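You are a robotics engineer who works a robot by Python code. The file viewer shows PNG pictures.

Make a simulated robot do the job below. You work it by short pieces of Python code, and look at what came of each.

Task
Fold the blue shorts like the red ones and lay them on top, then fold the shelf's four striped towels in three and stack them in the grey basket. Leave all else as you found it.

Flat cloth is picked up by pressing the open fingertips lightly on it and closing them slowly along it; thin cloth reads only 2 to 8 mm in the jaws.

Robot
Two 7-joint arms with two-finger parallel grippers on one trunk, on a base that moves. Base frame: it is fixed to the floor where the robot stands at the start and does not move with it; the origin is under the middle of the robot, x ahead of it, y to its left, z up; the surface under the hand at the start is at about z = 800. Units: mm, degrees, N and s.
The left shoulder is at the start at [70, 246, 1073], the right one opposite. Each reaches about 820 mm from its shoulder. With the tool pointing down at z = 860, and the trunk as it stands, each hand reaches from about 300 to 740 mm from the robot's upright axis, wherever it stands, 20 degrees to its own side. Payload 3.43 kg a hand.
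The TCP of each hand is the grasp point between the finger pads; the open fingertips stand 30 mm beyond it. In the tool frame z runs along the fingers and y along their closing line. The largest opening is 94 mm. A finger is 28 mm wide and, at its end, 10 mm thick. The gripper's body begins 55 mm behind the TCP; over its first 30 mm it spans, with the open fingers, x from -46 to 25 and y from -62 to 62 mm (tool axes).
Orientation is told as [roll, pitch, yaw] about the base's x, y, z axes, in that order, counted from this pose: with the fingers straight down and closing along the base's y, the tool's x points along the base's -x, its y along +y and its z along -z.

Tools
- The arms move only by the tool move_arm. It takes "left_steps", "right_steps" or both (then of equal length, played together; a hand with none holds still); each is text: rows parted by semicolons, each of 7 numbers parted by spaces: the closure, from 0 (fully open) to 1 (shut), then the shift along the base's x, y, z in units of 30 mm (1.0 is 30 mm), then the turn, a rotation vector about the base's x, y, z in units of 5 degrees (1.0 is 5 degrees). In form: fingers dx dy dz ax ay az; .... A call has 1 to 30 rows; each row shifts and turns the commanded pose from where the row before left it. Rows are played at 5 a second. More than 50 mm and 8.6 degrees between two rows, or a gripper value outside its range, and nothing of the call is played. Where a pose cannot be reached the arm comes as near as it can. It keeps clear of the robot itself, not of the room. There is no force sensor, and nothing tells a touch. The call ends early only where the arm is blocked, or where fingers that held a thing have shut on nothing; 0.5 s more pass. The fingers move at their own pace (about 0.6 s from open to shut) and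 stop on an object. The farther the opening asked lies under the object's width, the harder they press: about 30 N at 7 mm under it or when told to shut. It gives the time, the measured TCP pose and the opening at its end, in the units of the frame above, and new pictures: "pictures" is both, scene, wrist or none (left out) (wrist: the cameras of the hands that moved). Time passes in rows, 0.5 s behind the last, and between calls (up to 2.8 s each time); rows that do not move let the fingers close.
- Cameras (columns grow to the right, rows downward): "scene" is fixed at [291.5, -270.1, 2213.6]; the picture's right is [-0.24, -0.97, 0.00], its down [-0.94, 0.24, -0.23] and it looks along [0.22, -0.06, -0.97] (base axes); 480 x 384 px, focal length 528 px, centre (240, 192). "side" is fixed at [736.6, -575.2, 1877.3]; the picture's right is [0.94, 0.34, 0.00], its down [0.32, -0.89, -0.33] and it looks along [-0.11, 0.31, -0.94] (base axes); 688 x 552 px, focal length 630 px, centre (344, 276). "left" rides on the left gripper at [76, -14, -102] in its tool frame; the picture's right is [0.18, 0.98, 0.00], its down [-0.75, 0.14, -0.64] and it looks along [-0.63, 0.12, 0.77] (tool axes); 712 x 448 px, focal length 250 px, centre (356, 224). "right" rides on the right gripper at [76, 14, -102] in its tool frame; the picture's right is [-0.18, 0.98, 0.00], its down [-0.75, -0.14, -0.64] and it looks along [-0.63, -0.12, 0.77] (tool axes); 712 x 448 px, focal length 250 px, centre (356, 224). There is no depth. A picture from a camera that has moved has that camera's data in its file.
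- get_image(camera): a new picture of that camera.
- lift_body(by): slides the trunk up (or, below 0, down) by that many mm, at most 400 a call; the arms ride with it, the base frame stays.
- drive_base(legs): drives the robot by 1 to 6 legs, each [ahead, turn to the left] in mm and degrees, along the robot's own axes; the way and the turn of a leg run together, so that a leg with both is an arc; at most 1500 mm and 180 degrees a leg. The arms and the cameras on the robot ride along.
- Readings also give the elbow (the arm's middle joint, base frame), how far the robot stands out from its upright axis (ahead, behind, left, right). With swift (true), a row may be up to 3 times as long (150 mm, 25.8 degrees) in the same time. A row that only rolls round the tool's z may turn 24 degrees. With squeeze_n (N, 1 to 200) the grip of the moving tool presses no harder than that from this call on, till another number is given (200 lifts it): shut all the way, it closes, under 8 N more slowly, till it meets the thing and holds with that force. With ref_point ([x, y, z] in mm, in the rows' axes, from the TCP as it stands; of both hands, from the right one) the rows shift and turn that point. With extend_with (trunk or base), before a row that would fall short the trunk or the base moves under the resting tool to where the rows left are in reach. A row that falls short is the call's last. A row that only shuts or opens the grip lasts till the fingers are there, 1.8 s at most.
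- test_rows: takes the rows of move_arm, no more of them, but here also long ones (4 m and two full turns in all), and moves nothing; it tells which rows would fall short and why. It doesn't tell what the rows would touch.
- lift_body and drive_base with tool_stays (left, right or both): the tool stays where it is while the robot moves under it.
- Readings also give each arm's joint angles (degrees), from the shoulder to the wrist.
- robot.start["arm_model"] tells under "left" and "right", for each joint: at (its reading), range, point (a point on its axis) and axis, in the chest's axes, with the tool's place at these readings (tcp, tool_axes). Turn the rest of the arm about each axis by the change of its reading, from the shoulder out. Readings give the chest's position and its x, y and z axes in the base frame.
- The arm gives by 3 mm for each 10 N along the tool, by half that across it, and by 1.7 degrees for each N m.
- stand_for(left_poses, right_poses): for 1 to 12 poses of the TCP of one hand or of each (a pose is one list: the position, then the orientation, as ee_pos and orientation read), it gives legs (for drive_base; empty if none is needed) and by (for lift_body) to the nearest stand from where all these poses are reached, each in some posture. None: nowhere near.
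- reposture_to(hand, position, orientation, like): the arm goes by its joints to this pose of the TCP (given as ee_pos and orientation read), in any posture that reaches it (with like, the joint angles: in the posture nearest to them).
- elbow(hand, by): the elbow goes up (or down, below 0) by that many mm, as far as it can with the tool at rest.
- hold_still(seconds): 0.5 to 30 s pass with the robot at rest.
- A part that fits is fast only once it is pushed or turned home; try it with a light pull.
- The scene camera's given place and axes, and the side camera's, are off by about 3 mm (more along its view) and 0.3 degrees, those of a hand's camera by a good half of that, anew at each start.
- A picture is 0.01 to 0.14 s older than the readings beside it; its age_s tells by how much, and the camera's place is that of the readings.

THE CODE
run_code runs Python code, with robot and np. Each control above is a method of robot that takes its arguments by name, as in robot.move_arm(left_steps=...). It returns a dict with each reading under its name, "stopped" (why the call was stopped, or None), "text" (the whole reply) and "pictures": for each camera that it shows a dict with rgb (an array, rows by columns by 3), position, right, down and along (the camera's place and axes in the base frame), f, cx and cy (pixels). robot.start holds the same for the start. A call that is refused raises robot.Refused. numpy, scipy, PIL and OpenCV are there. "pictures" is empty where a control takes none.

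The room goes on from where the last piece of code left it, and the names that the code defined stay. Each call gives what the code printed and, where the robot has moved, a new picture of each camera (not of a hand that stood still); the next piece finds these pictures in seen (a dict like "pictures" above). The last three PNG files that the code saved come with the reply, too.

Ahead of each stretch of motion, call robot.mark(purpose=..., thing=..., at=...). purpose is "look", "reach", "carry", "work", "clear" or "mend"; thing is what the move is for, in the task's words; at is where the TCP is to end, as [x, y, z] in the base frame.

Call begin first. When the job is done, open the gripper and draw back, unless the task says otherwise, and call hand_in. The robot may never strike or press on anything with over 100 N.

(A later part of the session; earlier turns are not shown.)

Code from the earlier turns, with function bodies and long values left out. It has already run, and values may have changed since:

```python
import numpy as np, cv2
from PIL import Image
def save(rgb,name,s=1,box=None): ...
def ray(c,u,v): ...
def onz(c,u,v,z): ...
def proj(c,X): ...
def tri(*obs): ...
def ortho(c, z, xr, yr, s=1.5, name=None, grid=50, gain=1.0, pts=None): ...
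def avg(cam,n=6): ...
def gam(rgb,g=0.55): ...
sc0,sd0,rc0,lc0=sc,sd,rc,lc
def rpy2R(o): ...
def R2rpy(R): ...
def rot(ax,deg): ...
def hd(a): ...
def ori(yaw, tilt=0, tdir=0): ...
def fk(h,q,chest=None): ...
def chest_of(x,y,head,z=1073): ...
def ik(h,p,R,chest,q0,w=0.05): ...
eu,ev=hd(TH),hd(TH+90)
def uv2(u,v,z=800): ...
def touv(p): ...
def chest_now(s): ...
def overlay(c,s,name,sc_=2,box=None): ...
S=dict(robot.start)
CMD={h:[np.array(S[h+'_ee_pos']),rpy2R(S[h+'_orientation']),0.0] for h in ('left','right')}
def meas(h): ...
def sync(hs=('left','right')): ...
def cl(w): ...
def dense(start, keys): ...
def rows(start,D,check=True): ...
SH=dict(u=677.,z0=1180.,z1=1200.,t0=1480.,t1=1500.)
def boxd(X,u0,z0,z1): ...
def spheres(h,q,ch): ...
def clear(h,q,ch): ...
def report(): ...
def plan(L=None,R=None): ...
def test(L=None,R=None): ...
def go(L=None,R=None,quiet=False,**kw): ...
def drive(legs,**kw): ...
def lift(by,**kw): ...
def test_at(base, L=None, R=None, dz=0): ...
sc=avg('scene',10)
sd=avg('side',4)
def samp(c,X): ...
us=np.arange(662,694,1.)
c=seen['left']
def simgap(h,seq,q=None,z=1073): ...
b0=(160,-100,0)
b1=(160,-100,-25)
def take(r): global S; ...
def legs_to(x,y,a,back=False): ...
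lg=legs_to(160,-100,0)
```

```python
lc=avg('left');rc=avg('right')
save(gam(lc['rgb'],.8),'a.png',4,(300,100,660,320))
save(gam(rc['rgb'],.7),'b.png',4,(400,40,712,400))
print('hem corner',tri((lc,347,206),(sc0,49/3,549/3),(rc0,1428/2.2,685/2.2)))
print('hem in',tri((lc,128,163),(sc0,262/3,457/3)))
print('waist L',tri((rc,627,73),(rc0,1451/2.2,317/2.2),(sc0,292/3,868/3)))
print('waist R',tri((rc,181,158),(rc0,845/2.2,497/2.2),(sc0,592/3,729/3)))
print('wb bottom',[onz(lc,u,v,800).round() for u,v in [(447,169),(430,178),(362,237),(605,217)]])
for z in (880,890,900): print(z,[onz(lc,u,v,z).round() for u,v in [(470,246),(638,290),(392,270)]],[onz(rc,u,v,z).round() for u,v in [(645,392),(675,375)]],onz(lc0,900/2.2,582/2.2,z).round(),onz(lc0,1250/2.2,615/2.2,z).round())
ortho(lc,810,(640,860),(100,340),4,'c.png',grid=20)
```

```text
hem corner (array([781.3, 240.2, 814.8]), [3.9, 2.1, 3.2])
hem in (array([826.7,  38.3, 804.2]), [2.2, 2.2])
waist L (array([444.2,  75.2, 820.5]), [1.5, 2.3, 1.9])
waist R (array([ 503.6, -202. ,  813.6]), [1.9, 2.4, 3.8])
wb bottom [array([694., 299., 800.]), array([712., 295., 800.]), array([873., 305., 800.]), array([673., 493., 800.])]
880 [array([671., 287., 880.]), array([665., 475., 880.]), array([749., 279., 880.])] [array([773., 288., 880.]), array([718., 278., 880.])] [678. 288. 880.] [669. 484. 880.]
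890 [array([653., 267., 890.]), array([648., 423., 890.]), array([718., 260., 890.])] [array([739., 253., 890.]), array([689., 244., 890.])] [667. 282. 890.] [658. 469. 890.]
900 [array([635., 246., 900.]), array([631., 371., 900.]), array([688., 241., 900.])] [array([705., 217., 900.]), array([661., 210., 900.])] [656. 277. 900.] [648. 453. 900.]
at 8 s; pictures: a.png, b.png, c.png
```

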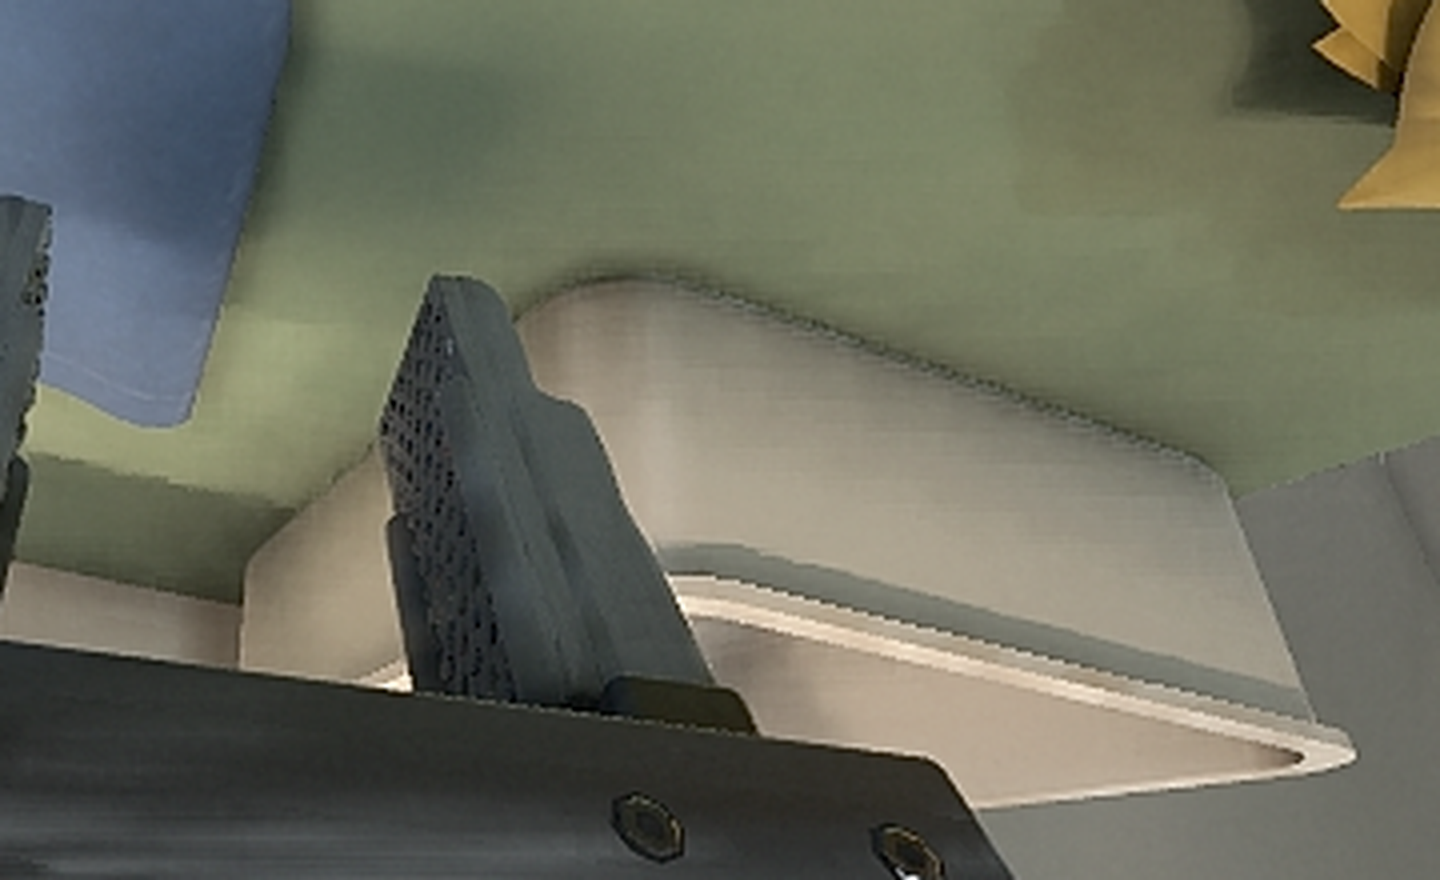

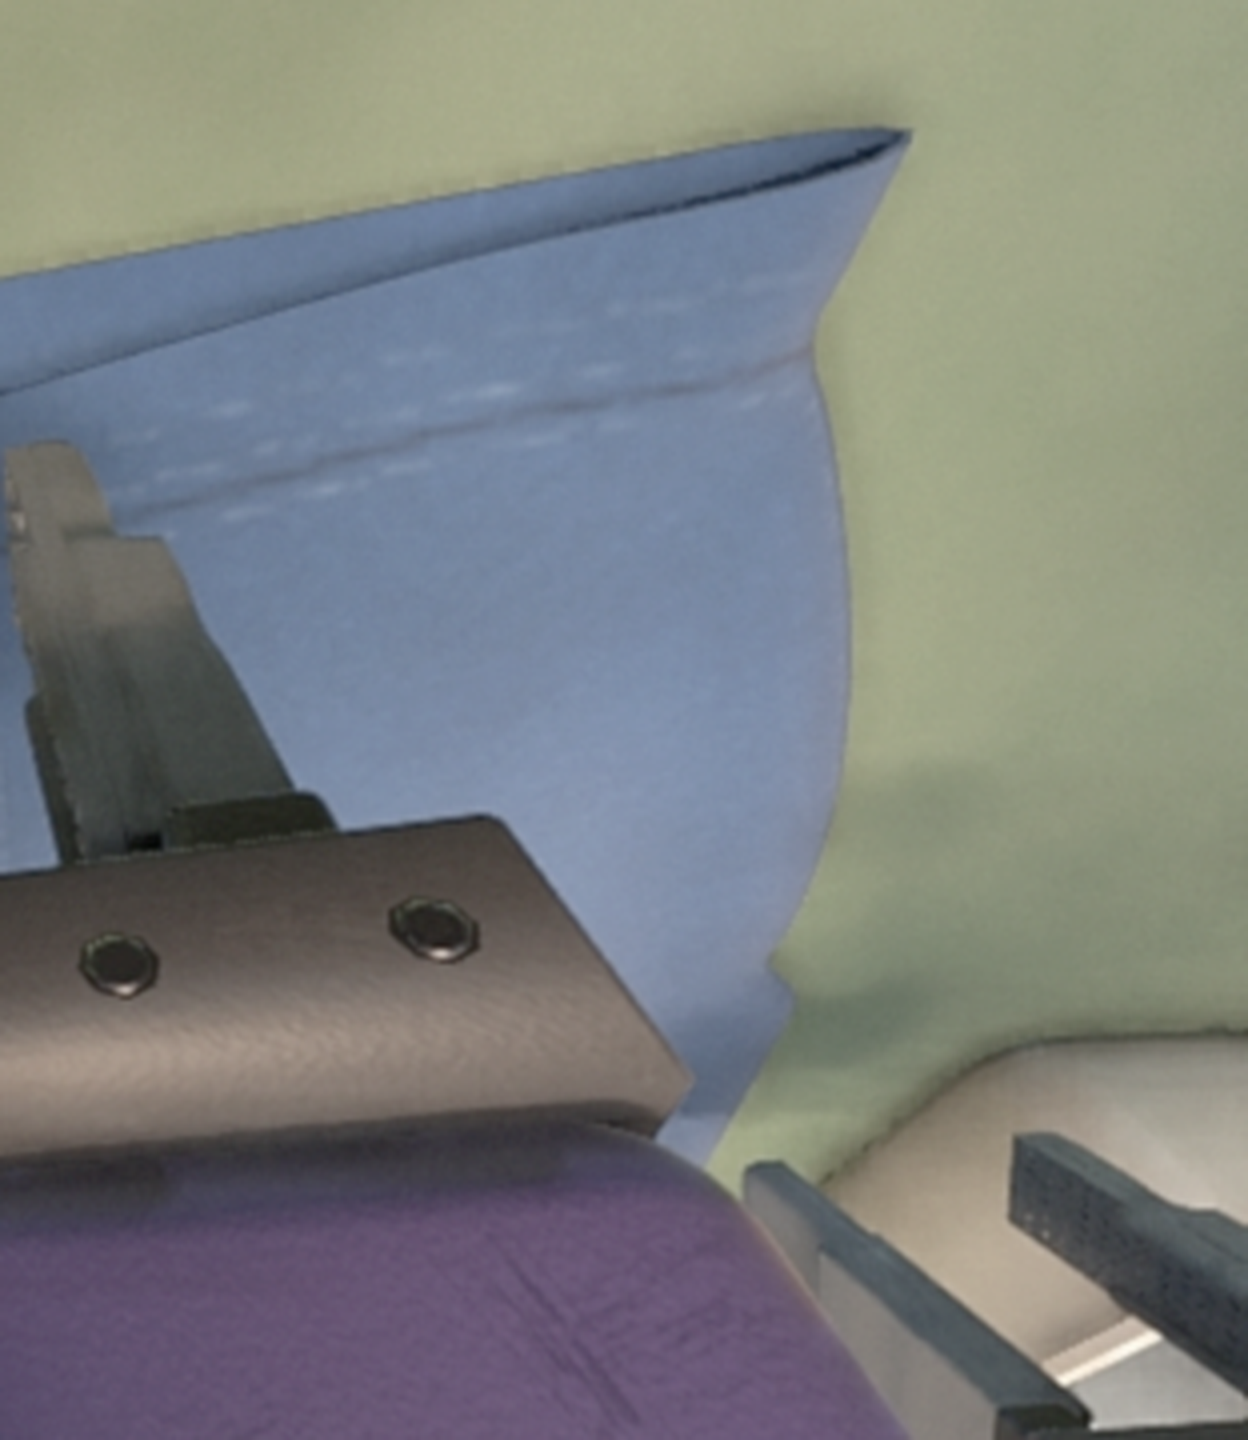

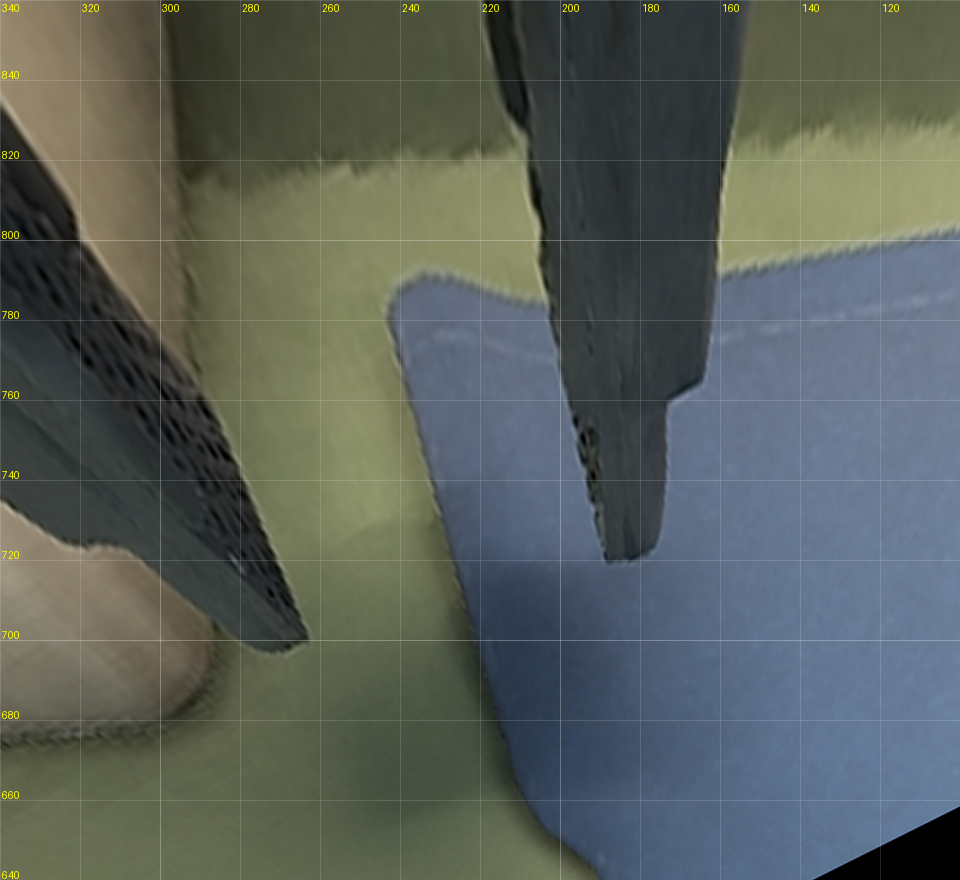

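```python
def tipk(n,tip,Rm,w=None):
    return (n,np.array(tip,float)-30*Rm[:,2],Rm,None if w is None else cl(w))
def tip(h,m=False):
    p,Rm=meas(h) if m else CMD[h][:2]; return p+30*Rm[:,2]
Z=np.array([0,0,1.])
eL=np.array([753,235.5,0]);nL=hd(105)   # edge point, outward normal
eR=np.array([464,80,0]);nR=hd(101)
RL=ori(15,3,-75);RR=ori(11,3,-79)
cL=eL-14*nL;cR=eR-14*nR
L=[tipk(7,cL+Z*832,RL,46),tipk(4,cL+Z*806,RL),tipk(3,cL+Z*800,RL)]
R=[tipk(7,cR+Z*838,RR,46),tipk(4,cR+Z*806,RR),tipk(3,cR+Z*800,RR)]
test(L,R)
robot.mark(purpose='reach',thing='blue shorts',at=list(L[-1][1]))
r=go(L,R)
print(tip('left',1),tip('right',1))
```

```text
test 14 rows: every row is in reach
t 11.2 base [166.8, -100.7, 0.8] chest z 1038.2 stopped None
  left [756.2, 223.8, 831.8] [-2.9, -0.2, 15.1] open 46.0 err [-0.   0.3  1.8] 0.2 elbow [468.0, 208.0, 1196.0] q [130, 11, 0, 76, 11, -62, 25] shelf gap [55, 281]
  right [466.7, 68.0, 833.3] [-2.7, 0.0, 11.1] open 46.0 err [0.3 0.2 3.3] 0.3 elbow [472.0, -227.0, 1166.0] q [121, -18, 69, 91, -36, -76, 106] shelf gap [161, 322]
  wall 6
[756.69636504 222.36186201 801.83860182] [466.9720708   66.61324356 803.33330375]
at 11 s; pictures: scene, right, left, side
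```

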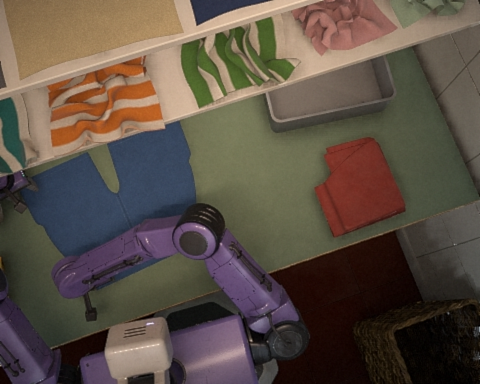

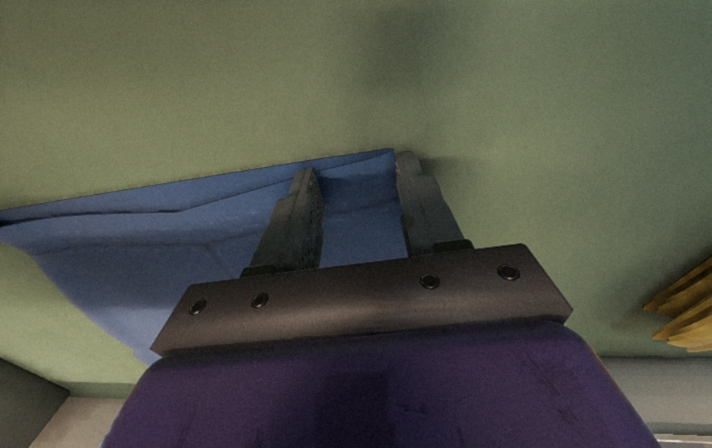

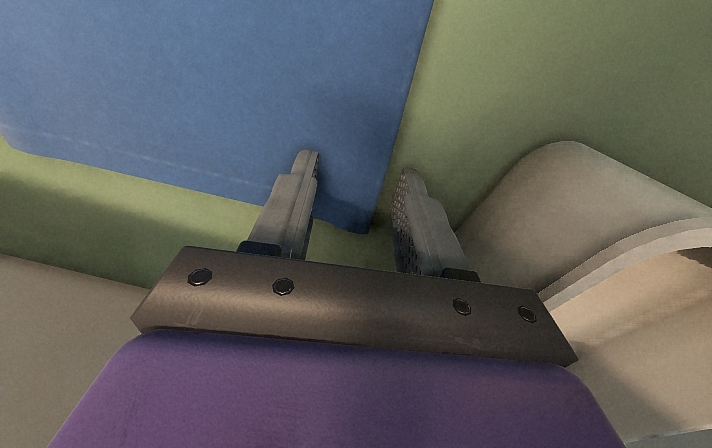

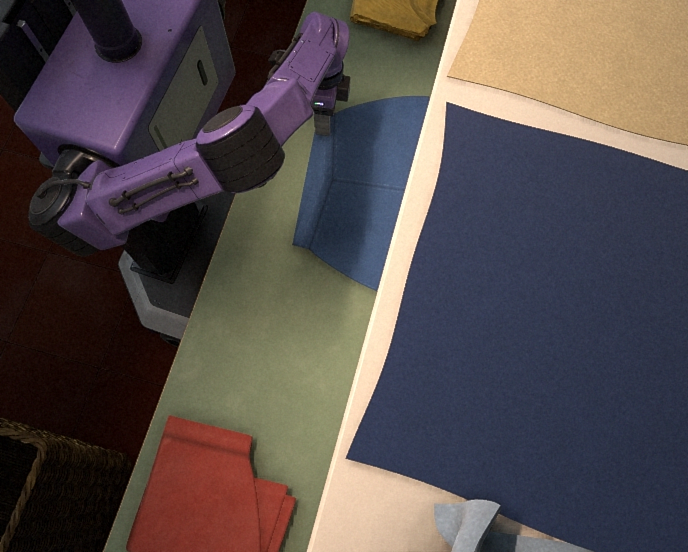

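```python
gL=cL-15*nL;gR=cR-15*nR
L=[tipk(5,cL-13*nL+Z*800,RL,14),tipk(1,gL+Z*800,RL,0),tipk(2,gL+Z*800,RL,0)]
R=[tipk(5,cR-13*nR+Z*800,RR,14),tipk(1,gR+Z*800,RR,0),tipk(2,gR+Z*800,RR,0)]
L+=[tipk(4,gL-12*nL+Z*835,ori(15,8,0))]
R+=[tipk(4,gR-12*nR+Z*835,ori(11))]
robot.mark(purpose='work',thing='blue shorts',at=list(L[-1][1]))
r=go(L,R)
```

```text
t 14.2 base [166.8, -100.7, 0.8] chest z 1037.5 stopped None
  left [759.2, 197.1, 865.2] [-2.0, -7.6, 15.1] open 2.6 err [-0.2  1.2  0.5] 0.2 elbow [447.0, 183.0, 1229.0] q [137, 6, 0, 84, 9, -53, 27] shelf gap [40, 267]
  right [472.1, 40.3, 865.6] [-0.4, 0.0, 10.9] open 4.9 err [0.3 0.5 0.6] 0.4 elbow [475.0, -267.0, 1189.0] q [124, -9, 71, 99, -35, -76, 106] shelf gap [158, 304]
  wall 15
at 14 s; pictures: scene, right, left, side
```

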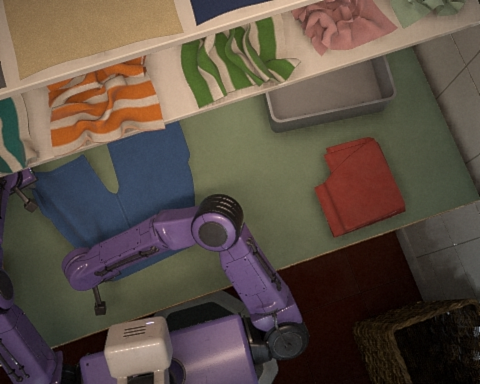

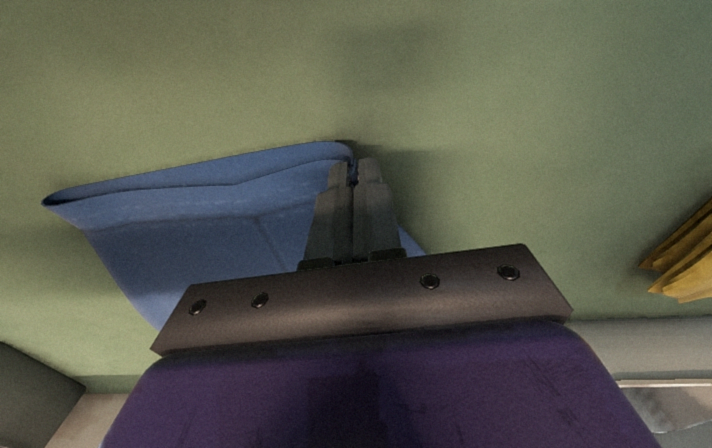

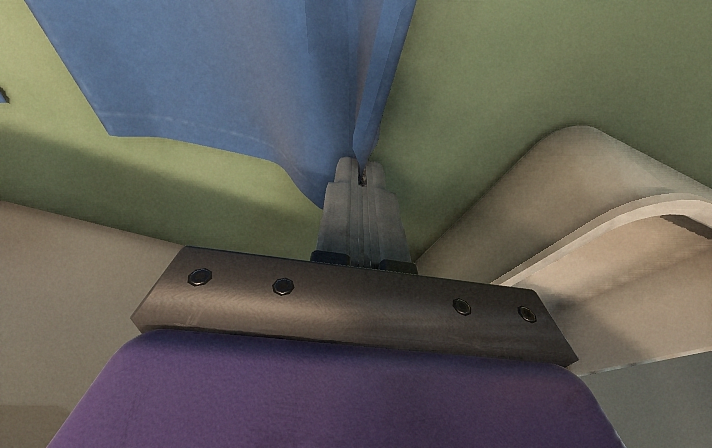

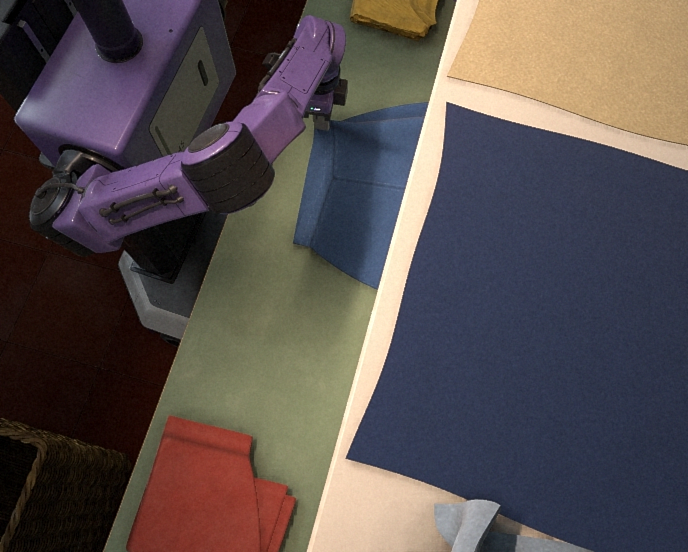

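```python
C0=np.array([690,-21,0.]);es=hd(11);en=hd(101)
def sdp(s,d,z): return C0+s*es+d*en+Z*z
def tosd(p): return np.round([(p-C0)@es,(p-C0)@en,p[2]],1)
print(tosd(tip('left')),tosd(tip('right')))
bx,by,ba=S['robot x, y, heading']
def turned(p,Rm,a):
    Q=rot(Z,a);b=np.array([bx,by,0]);return Q@(p-b)+b,Q@Rm
for tl,zz in [(25,885),(32,885),(32,900),(40,895)]:
    print(tl,zz)
    k1=tipk(0,sdp(112,135,zz),ori(20,tl,16))
    seq=[((bx,by,ba),k1[1],k1[2])]+[((bx,by,ba+a),*turned(k1[1],k1[2],a)) for a in (-11,-22)]
    k2=tipk(0,sdp(113,-203,815),ori(7,22,55))
    seq+=[((bx,by,ba-22),k2[1],k2[2])]
    simgap('left',seq,z=1038)
```

```text
[113.6 198.9 835. ] [-202.6  101.3  835. ]
25 885
(166.8, -100.7, 0.8) [762. 129. 912.] err 0 0 reach 456 elbow [ 404.   98. 1269.] gap [42, 275] [149. -10.  -0.  98.   8. -32.  34.]
(166.8, -100.7, -10.2) [795.  12. 912.] err 0 0 reach 456 elbow [ 438.   49. 1269.] gap [29, 253] [149. -10.  -0.  98.   8. -32.  34.]
(166.8, -100.7, -21.2) [ 805. -110.  912.] err 0 0 reach 456 elbow [ 461.   -5. 1269.] gap [23, 239] [149. -10.  -0.  98.   8. -32.  34.]
(166.8, -100.7, -21.2) [ 833. -208.  843.] err 0 0 reach 599 elbow [ 527.  -86. 1118.] gap [84, 332] [113. -21.  -6.  45.  15. -81.  72.]
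32 885
(166.8, -100.7, 0.8) [759. 129. 910.] err 0 0 reach 433 elbow [ 393.   77. 1271.] gap [60, 284] [152. -15.  -1. 104.   7. -20.  32.]
(166.8, -100.7, -10.2) [792.  11. 910.] err 0 0 reach 433 elbow [ 423.   30. 1271.] gap [50, 264] [152. -15.  -1. 104.   7. -20.  32.]
(166.8, -100.7, -21.2) [ 802. -110.  910.] err 0 0 reach 433 elbow [ 443.  -21. 1271.] gap [45, 252] [152. -15.  -1. 104.   7. -20.  32.]
(166.8, -100.7, -21.2) [ 833. -208.  843.] err 0 0 reach 599 elbow [ 526.  -87. 1118.] gap [85, 333] [113. -22.  -7.  45.  16. -81.  71.]
32 900
(166.8, -100.7, 0.8) [759. 129. 925.] err 0 0 reach 434 elbow [ 386.   79. 1276.] gap [48, 286] [154. -14.  -1. 104.   7. -23.  33.]
(166.8, -100.7, -10.2) [792.  11. 925.] err 0 0 reach 434 elbow [ 416.   34. 1276.] gap [39, 265] [154. -14.  -1. 104.   7. -23.  33.]
(166.8, -100.7, -21.2) [ 802. -110.  925.] err 0 0 reach 434 elbow [ 437.  -16. 1276.] gap [38, 252] [154. -14.  -1. 104.   7. -23.  33.]
(166.8, -100.7, -21.2) [ 833. -208.  843.] err 0 0 reach 599 elbow [ 526.  -87. 1118.] gap [85, 333] [113. -22.  -7.  45.  15. -81.  72.]
40 895
(166.8, -100.7, 0.8) [756. 128. 918.] err 0 0 reach 409 elbow [ 378.   52. 1272.] gap [78, 297] [155. -20.  -2. 110.   8.  -9.  29.]
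(166.8, -100.7, -10.2) [788.  11. 918.] err 0 0 reach 409 elbow [ 404.    9. 1272.] gap [67, 279] [155. -20.  -2. 110.   8.  -9.  29.]
(166.8, -100.7, -21.2) [ 798. -110.  918.] err 0 0 reach 409 elbow [ 420.  -38. 1272.] gap [65, 269] [155. -20.  -2. 110.   8.  -9.  29.]
(166.8, -100.7, -21.2) [ 833. -208.  843.] err 0 0 reach 599 elbow [ 524.  -89. 1117.] gap [85, 334] [113. -22.  -8.  45.  17. -81.  71.]
at 14 s; pictures: none, as the robot has not moved
```

```python
L=[tipk(6,sdp(110,140,893),ori(22,32,22))]
R=[tipk(6,sdp(-203,72,865),ori(22,8,112))]
test(L,R)
robot.mark(purpose='work',thing='blue shorts',at=[833,-208,843])
r=go(L,R)
r=drive([[0,-24]])
print(tosd(tip('left')),tosd(tip('right')))
```

```text
test 6 rows: every row is in reach
t 16.0 base [166.8, -100.7, 0.8] chest z 1036.6 stopped None
  left [756.6, 131.8, 918.0] [0.0, -32.1, 21.9] open 2.6 err [ 0.1  0.3 -0.4] 0.1 elbow [387.0, 66.0, 1269.0] q [152, -17, -2, 103, 6, -24, 38] shelf gap [55, 291]
  right [478.8, 7.2, 894.9] [7.7, -0.1, 22.0] open 4.9 err [0.2 0.1 0.2] 0.3 elbow [491.0, -337.1, 1183.0] q [122, 5, 75, 108, -39, -74, 93] shelf gap [148, 303]
  wall 9
t 18.7 base [165.6, -100.4, -23.1] chest z 1037.6 stopped None
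  left [800.5, -129.8, 918.1] [0.0, -32.0, -2.1] open 2.6 err [0. 0. 0.] 0.0 elbow [447.0, -20.0, 1274.0] q [152, -12, 1, 103, -9, -25, 50] shelf gap [42, 246]
  right [496.3, -130.3, 894.4] [7.6, -0.1, -1.9] open 4.7 err [0. 0. 0.] 0.0 elbow [367.0, -450.0, 1183.0] q [122, 5, 75, 108, -39, -74, 93] shelf gap [172, 393]
  wall 13
[ 103.2 -131.5  892.7] [-210.1  -66.5  864.7]
at 19 s; pictures: scene, right, left, side
```

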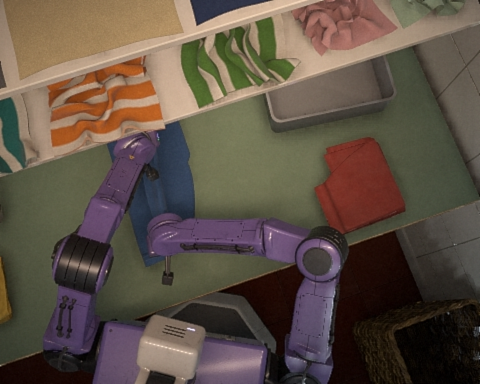

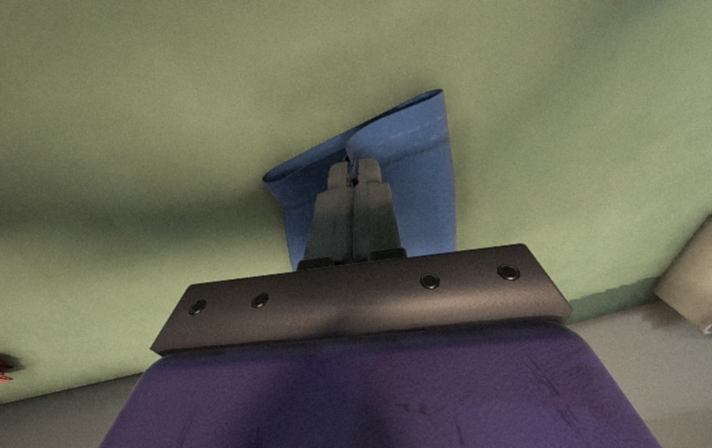

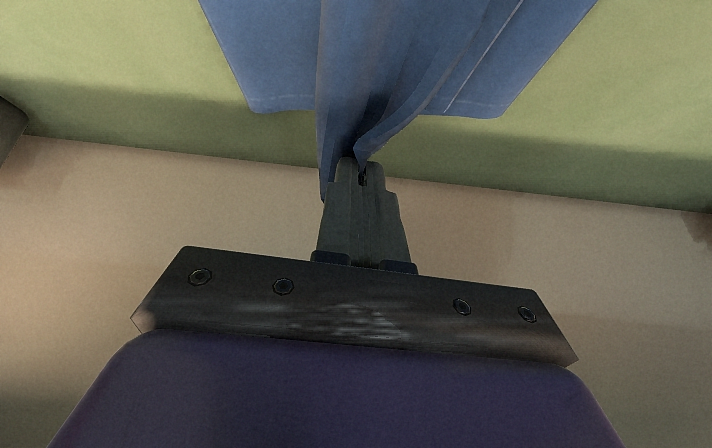

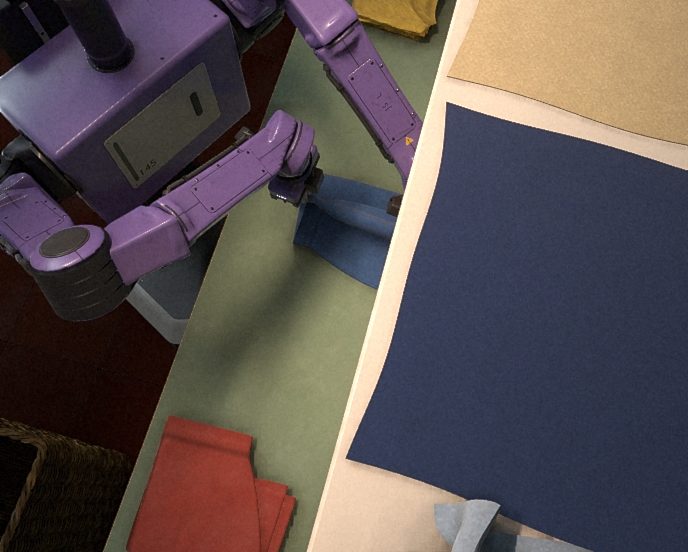

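```python
lc=seen['left'];rc=seen['right']
for u,v,z in [(250,111,812),(500,117,806)]: print('L',tosd(onz(lc,u,v,z)))
for u,v,z in [(263,180,813),(441,90,812)]: print('R',tosd(onz(rc,u,v,z)))
save(gam(lc['rgb'],.7),'a.png',3,(180,0,600,260))
save(gam(rc['rgb'],.7),'b.png',4,(230,60,490,280))
ortho(seen['side'],810,(420,700),(-280,60),3,'c.png',gain=1.3)
```

```text
L [ 135.3 -234.2  812. ]
L [140.9 -24.7 806. ]
R [-215.3 -138.   813. ]
R [-216.9   10.5  812. ]
at 19 s; pictures: a.png, b.png, c.png
```

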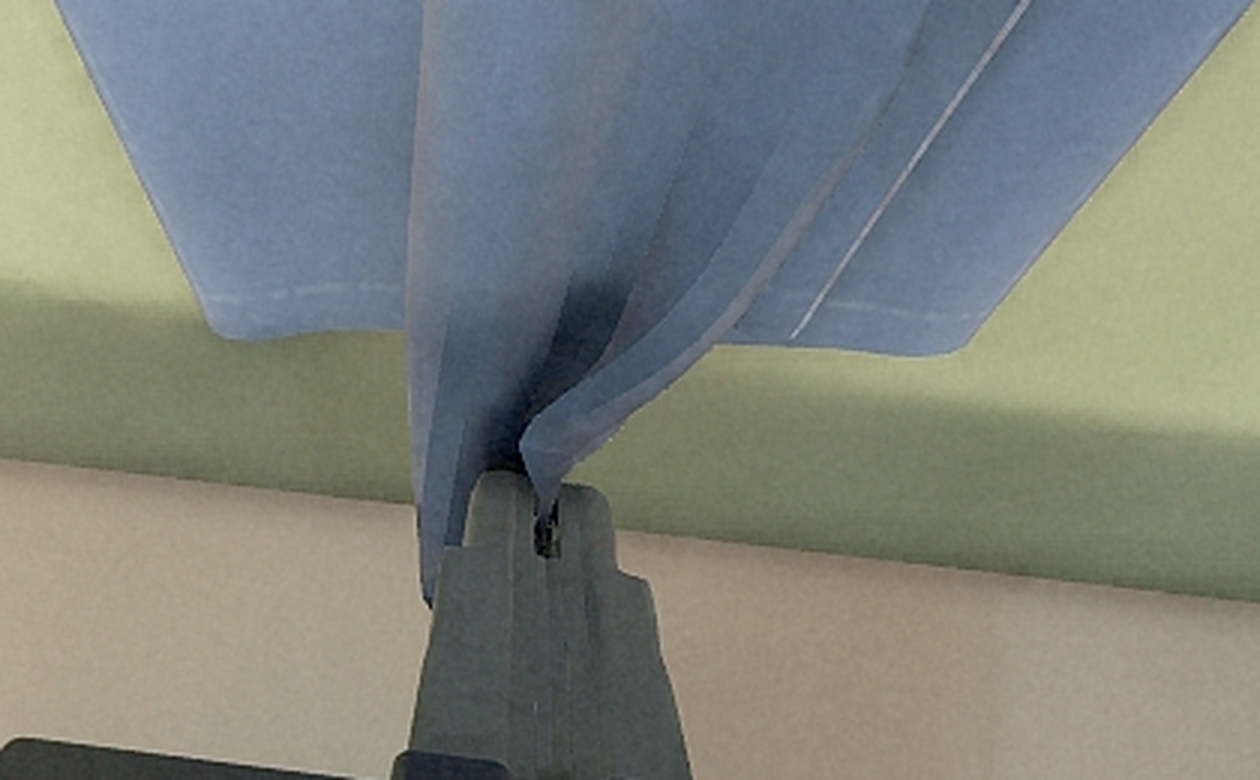

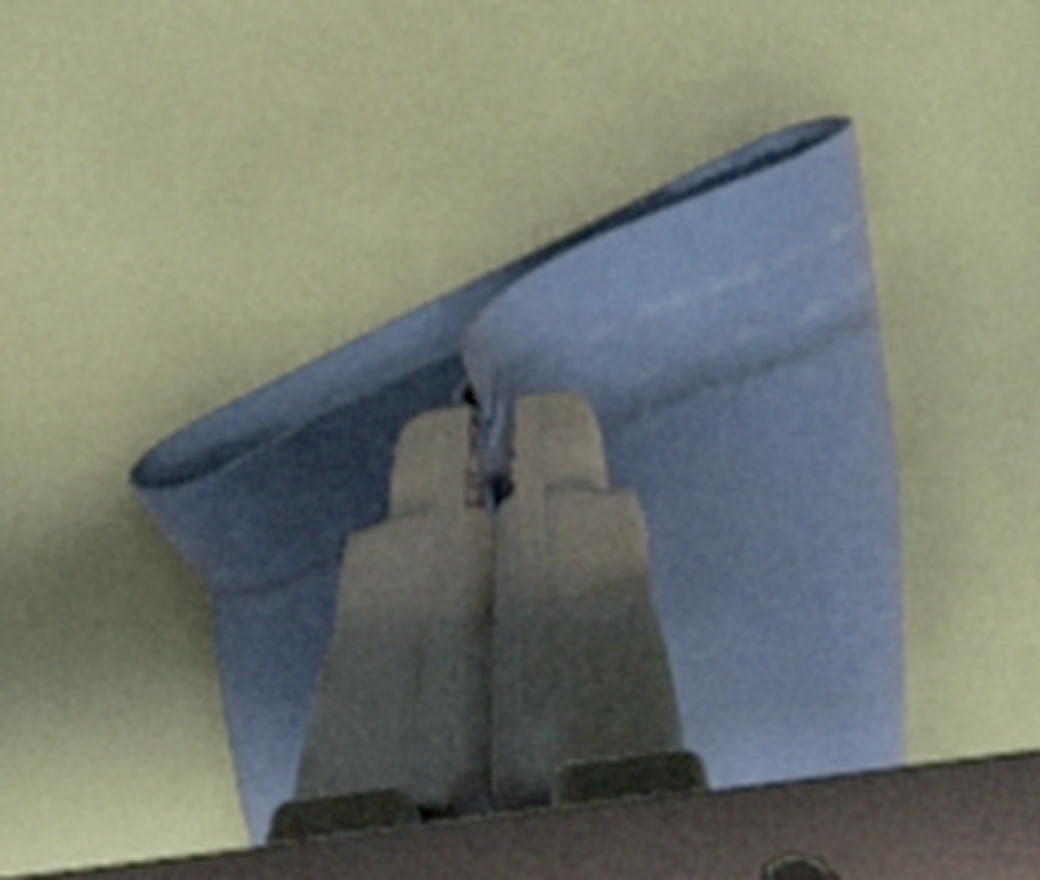

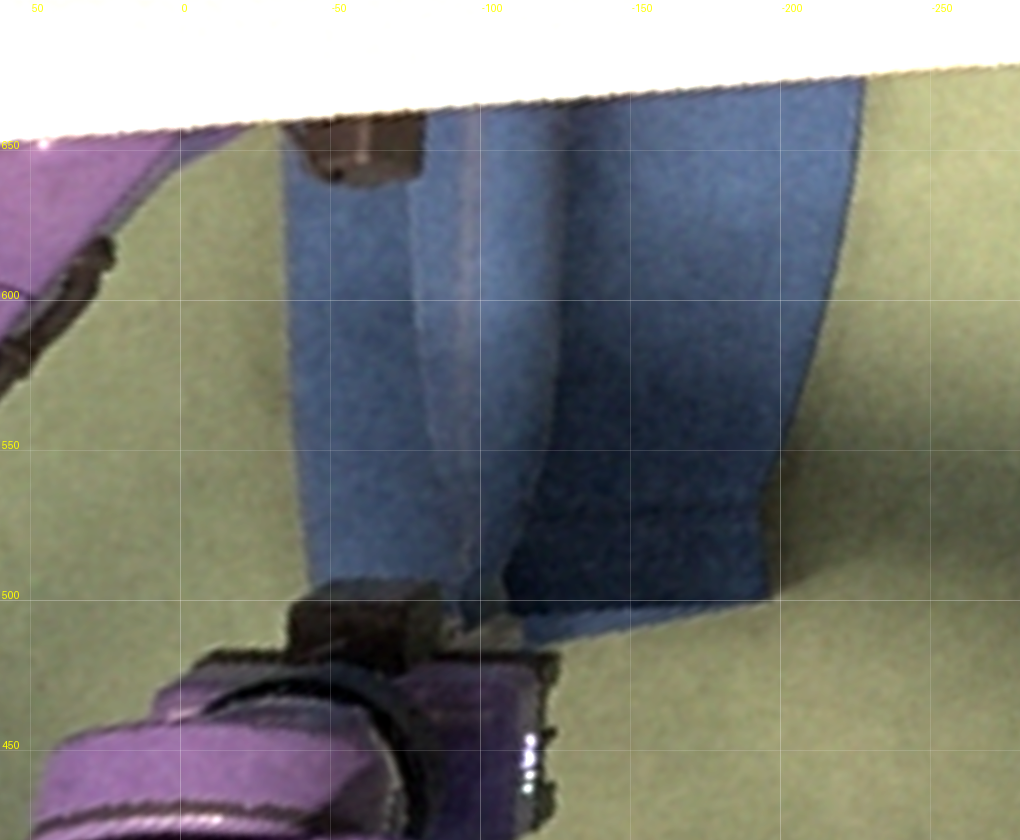

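```python
RLe=ori(4,27,68);RRe=ori(11,35,101)
L=[tipk(5,sdp(110,-186,860),ori(2,28,45)),tipk(4,sdp(112,-202,820),RLe)]
R=[tipk(5,sdp(-203,-96,845),ori(7,25,99)),tipk(4,sdp(-201,-107,825),RRe)]
test(L,R)
L2=[tipk(3,sdp(112,-204,824),RLe,30),tipk(5,sdp(95,-222,880),ori(0,28,40),40)]
R2=[tipk(3,sdp(-201,-110,830),RRe,30),tipk(5,sdp(-215,-165,885),ori(11,28,101),40)]
test(L+L2,R+R2)
simgap('left',[((165.6,-100.4,-23.1),k_[1],k_[2]) for k_ in L+L2],z=1038)
```

```text
test 9 rows: every row is in reach
test 17 rows: every row is in reach
(165.6, -100.4, -23.1) [ 824. -193.  886.] err 0 0 reach 560 elbow [ 501.  -85. 1182.] gap [54, 287] [128. -20.  -1.  64.   3. -71.  69.]
(165.6, -100.4, -23.1) [ 833. -211.  847.] err 0 0 reach 614 elbow [ 544.  -88. 1090.] gap [97, 352] [107. -17.  -1.  34.  10. -97.  77.]
(165.6, -100.4, -23.1) [ 834. -213.  851.] err 0 0 reach 616 elbow [ 544.  -88. 1088.] gap [96, 354] [106. -17.  -1.  33.  10. -99.  78.]
(165.6, -100.4, -23.1) [ 815. -230.  906.] err 0 0 reach 572 elbow [ 496.  -91. 1180.] gap [46, 292] [128. -22.   2.  59.   2. -75.  71.]
at 19 s; pictures: scene, side
```

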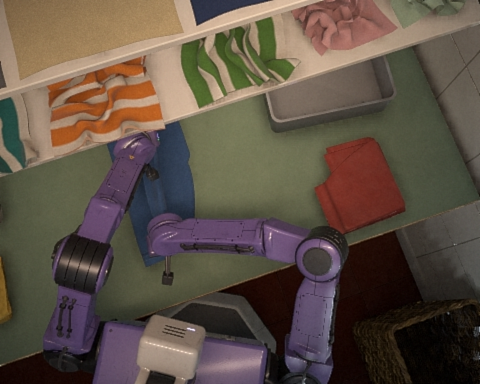

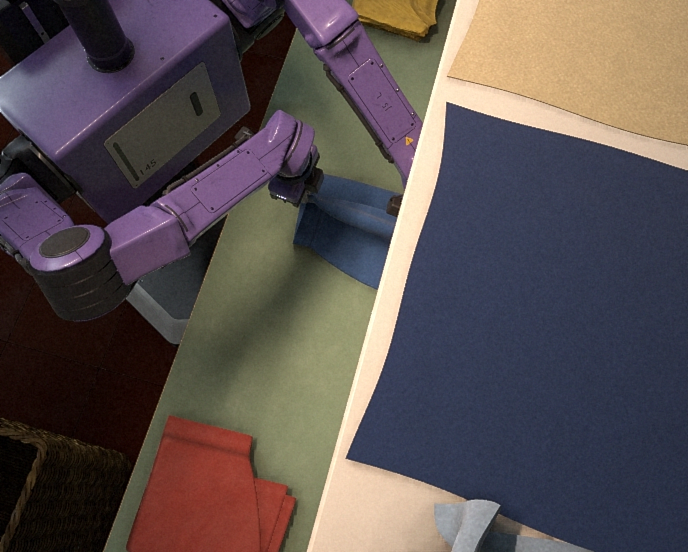

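```python
robot.mark(purpose='work',thing='blue shorts',at=list(L[-1][1]))
r=go(L,R)
save(gam(seen['left']['rgb'],.7),'a.png',1)
```

```text
t 21.1 base [165.6, -100.4, -23.1] chest z 1036.9 stopped None
  left [832.7, -210.6, 848.0] [24.5, -11.5, 1.6] open 2.6 err [-0.7 -0.1  1.3] 0.1 elbow [550.0, -80.0, 1092.0] q [107, -14, 8, 35, 1, -99, 80] shelf gap [95, 349]
  right [516.3, -181.8, 849.6] [35.2, -0.1, 10.9] open 4.7 err [-0.1 -0.5  0. ] 0.2 elbow [342.0, -557.0, 1061.0] q [96, 27, 79, 110, -42, -65, 55] shelf gap [199, 454]
  wall 9
at 21 s; pictures: scene, right, left, side, a.png
```

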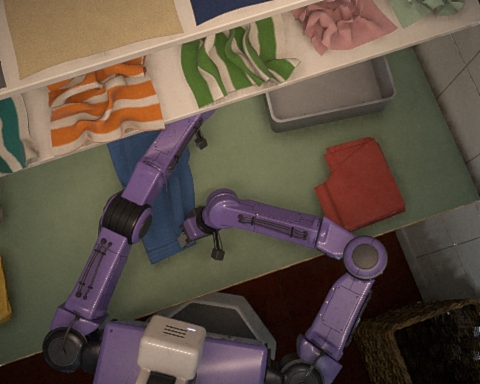

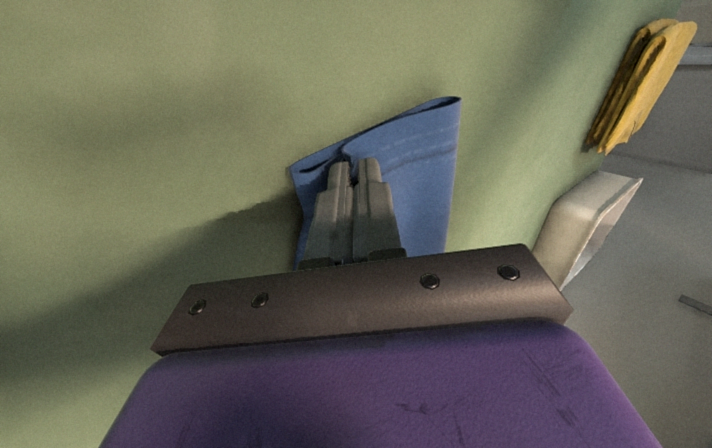

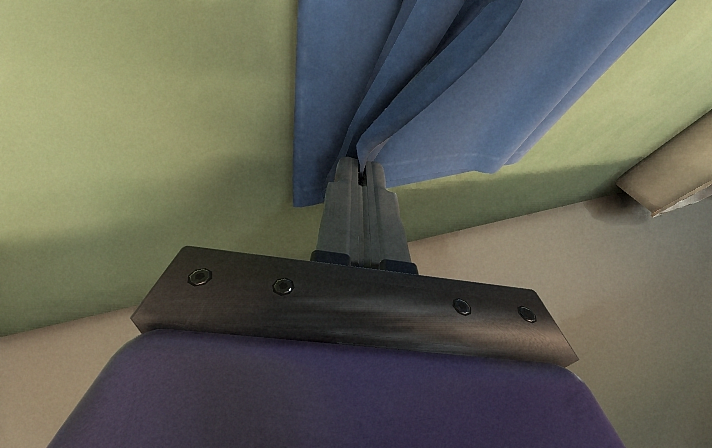

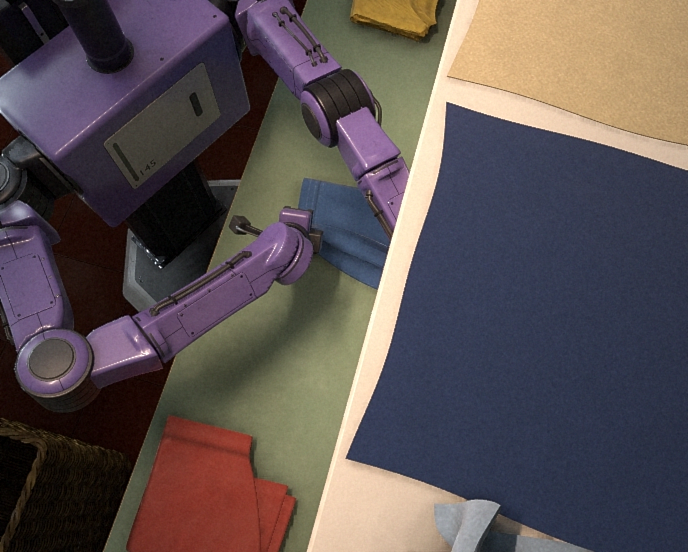

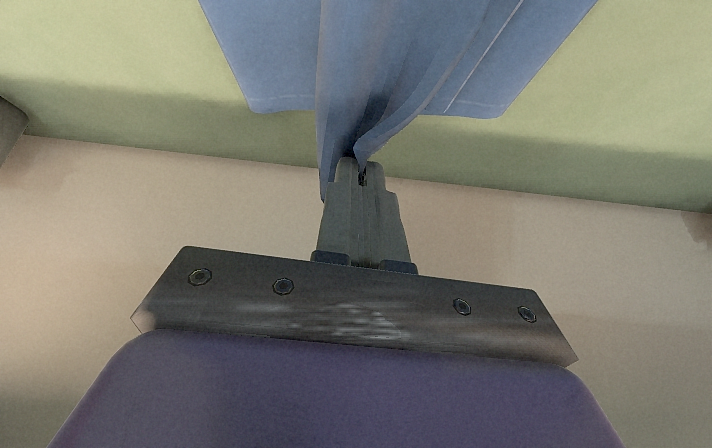

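```python
robot.mark(purpose='clear',thing='blue shorts',at=list(L2[-1][1]))
r=go(L2,R2)
```

```text
t 23.4 base [165.6, -100.4, -23.1] chest z 1037.4 stopped None
  left [814.7, -230.0, 906.6] [18.8, -21.1, -3.5] open 40.6 err [-0.1 -0.2  0.1] 0.1 elbow [518.0, -65.9, 1183.0] q [127, -14, 15, 60, -12, -78, 79] shelf gap [42, 277]
  right [513.3, -237.6, 912.4] [28.1, 0.1, 10.8] open 40.8 err [0.2 0.2 0.9] 0.2 elbow [309.0, -577.0, 1105.0] q [106, 34, 80, 112, -33, -78, 60] shelf gap [156, 387]
  wall 6
at 23 s; pictures: scene, right, left, side
```

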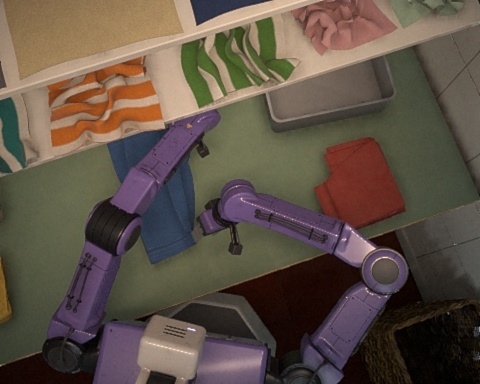

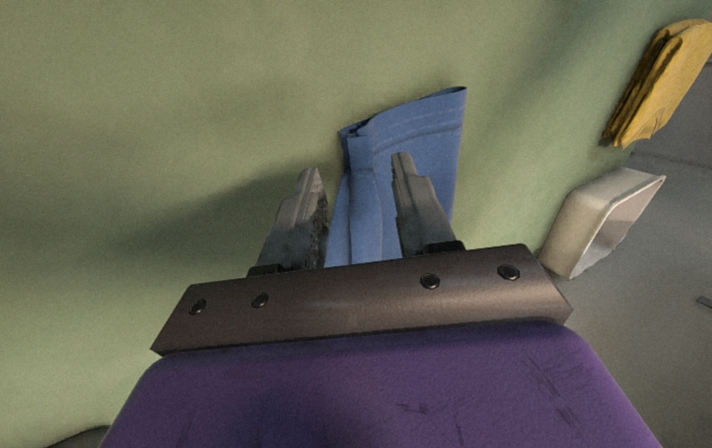

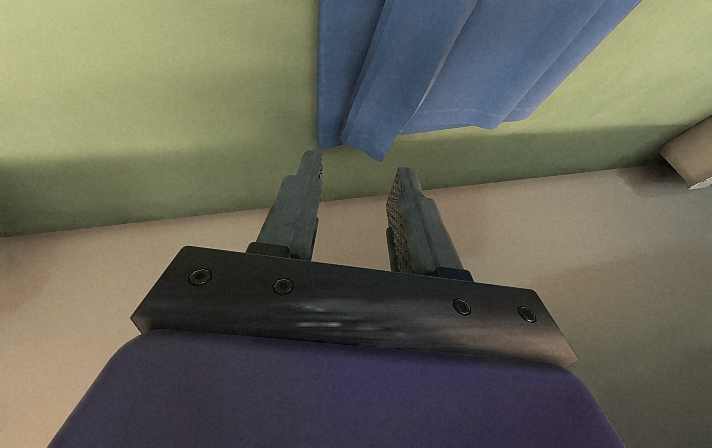

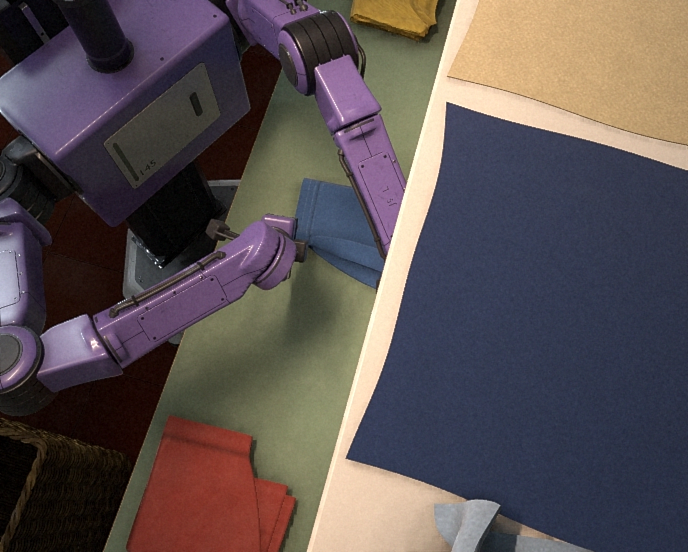

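```python
lc=avg('left');rc=avg('right');sd=avg('side');sc=avg('scene')
save(gam(lc['rgb'],.7),'a.png',4,(290,0,650,220))
save(gam(rc['rgb'],.7),'b.png',5,(280,70,490,280))
a=ortho(sd,815,(440,900),(-280,40),2,grid=20,gain=1.4);b=ortho(lc,815,(440,900),(-280,40),2,grid=20,gain=1.4)
Image.fromarray(np.hstack([np.array(a),np.array(b)])).save('c.png')
```

```text
at 23 s; pictures: a.png, b.png, c.png
```

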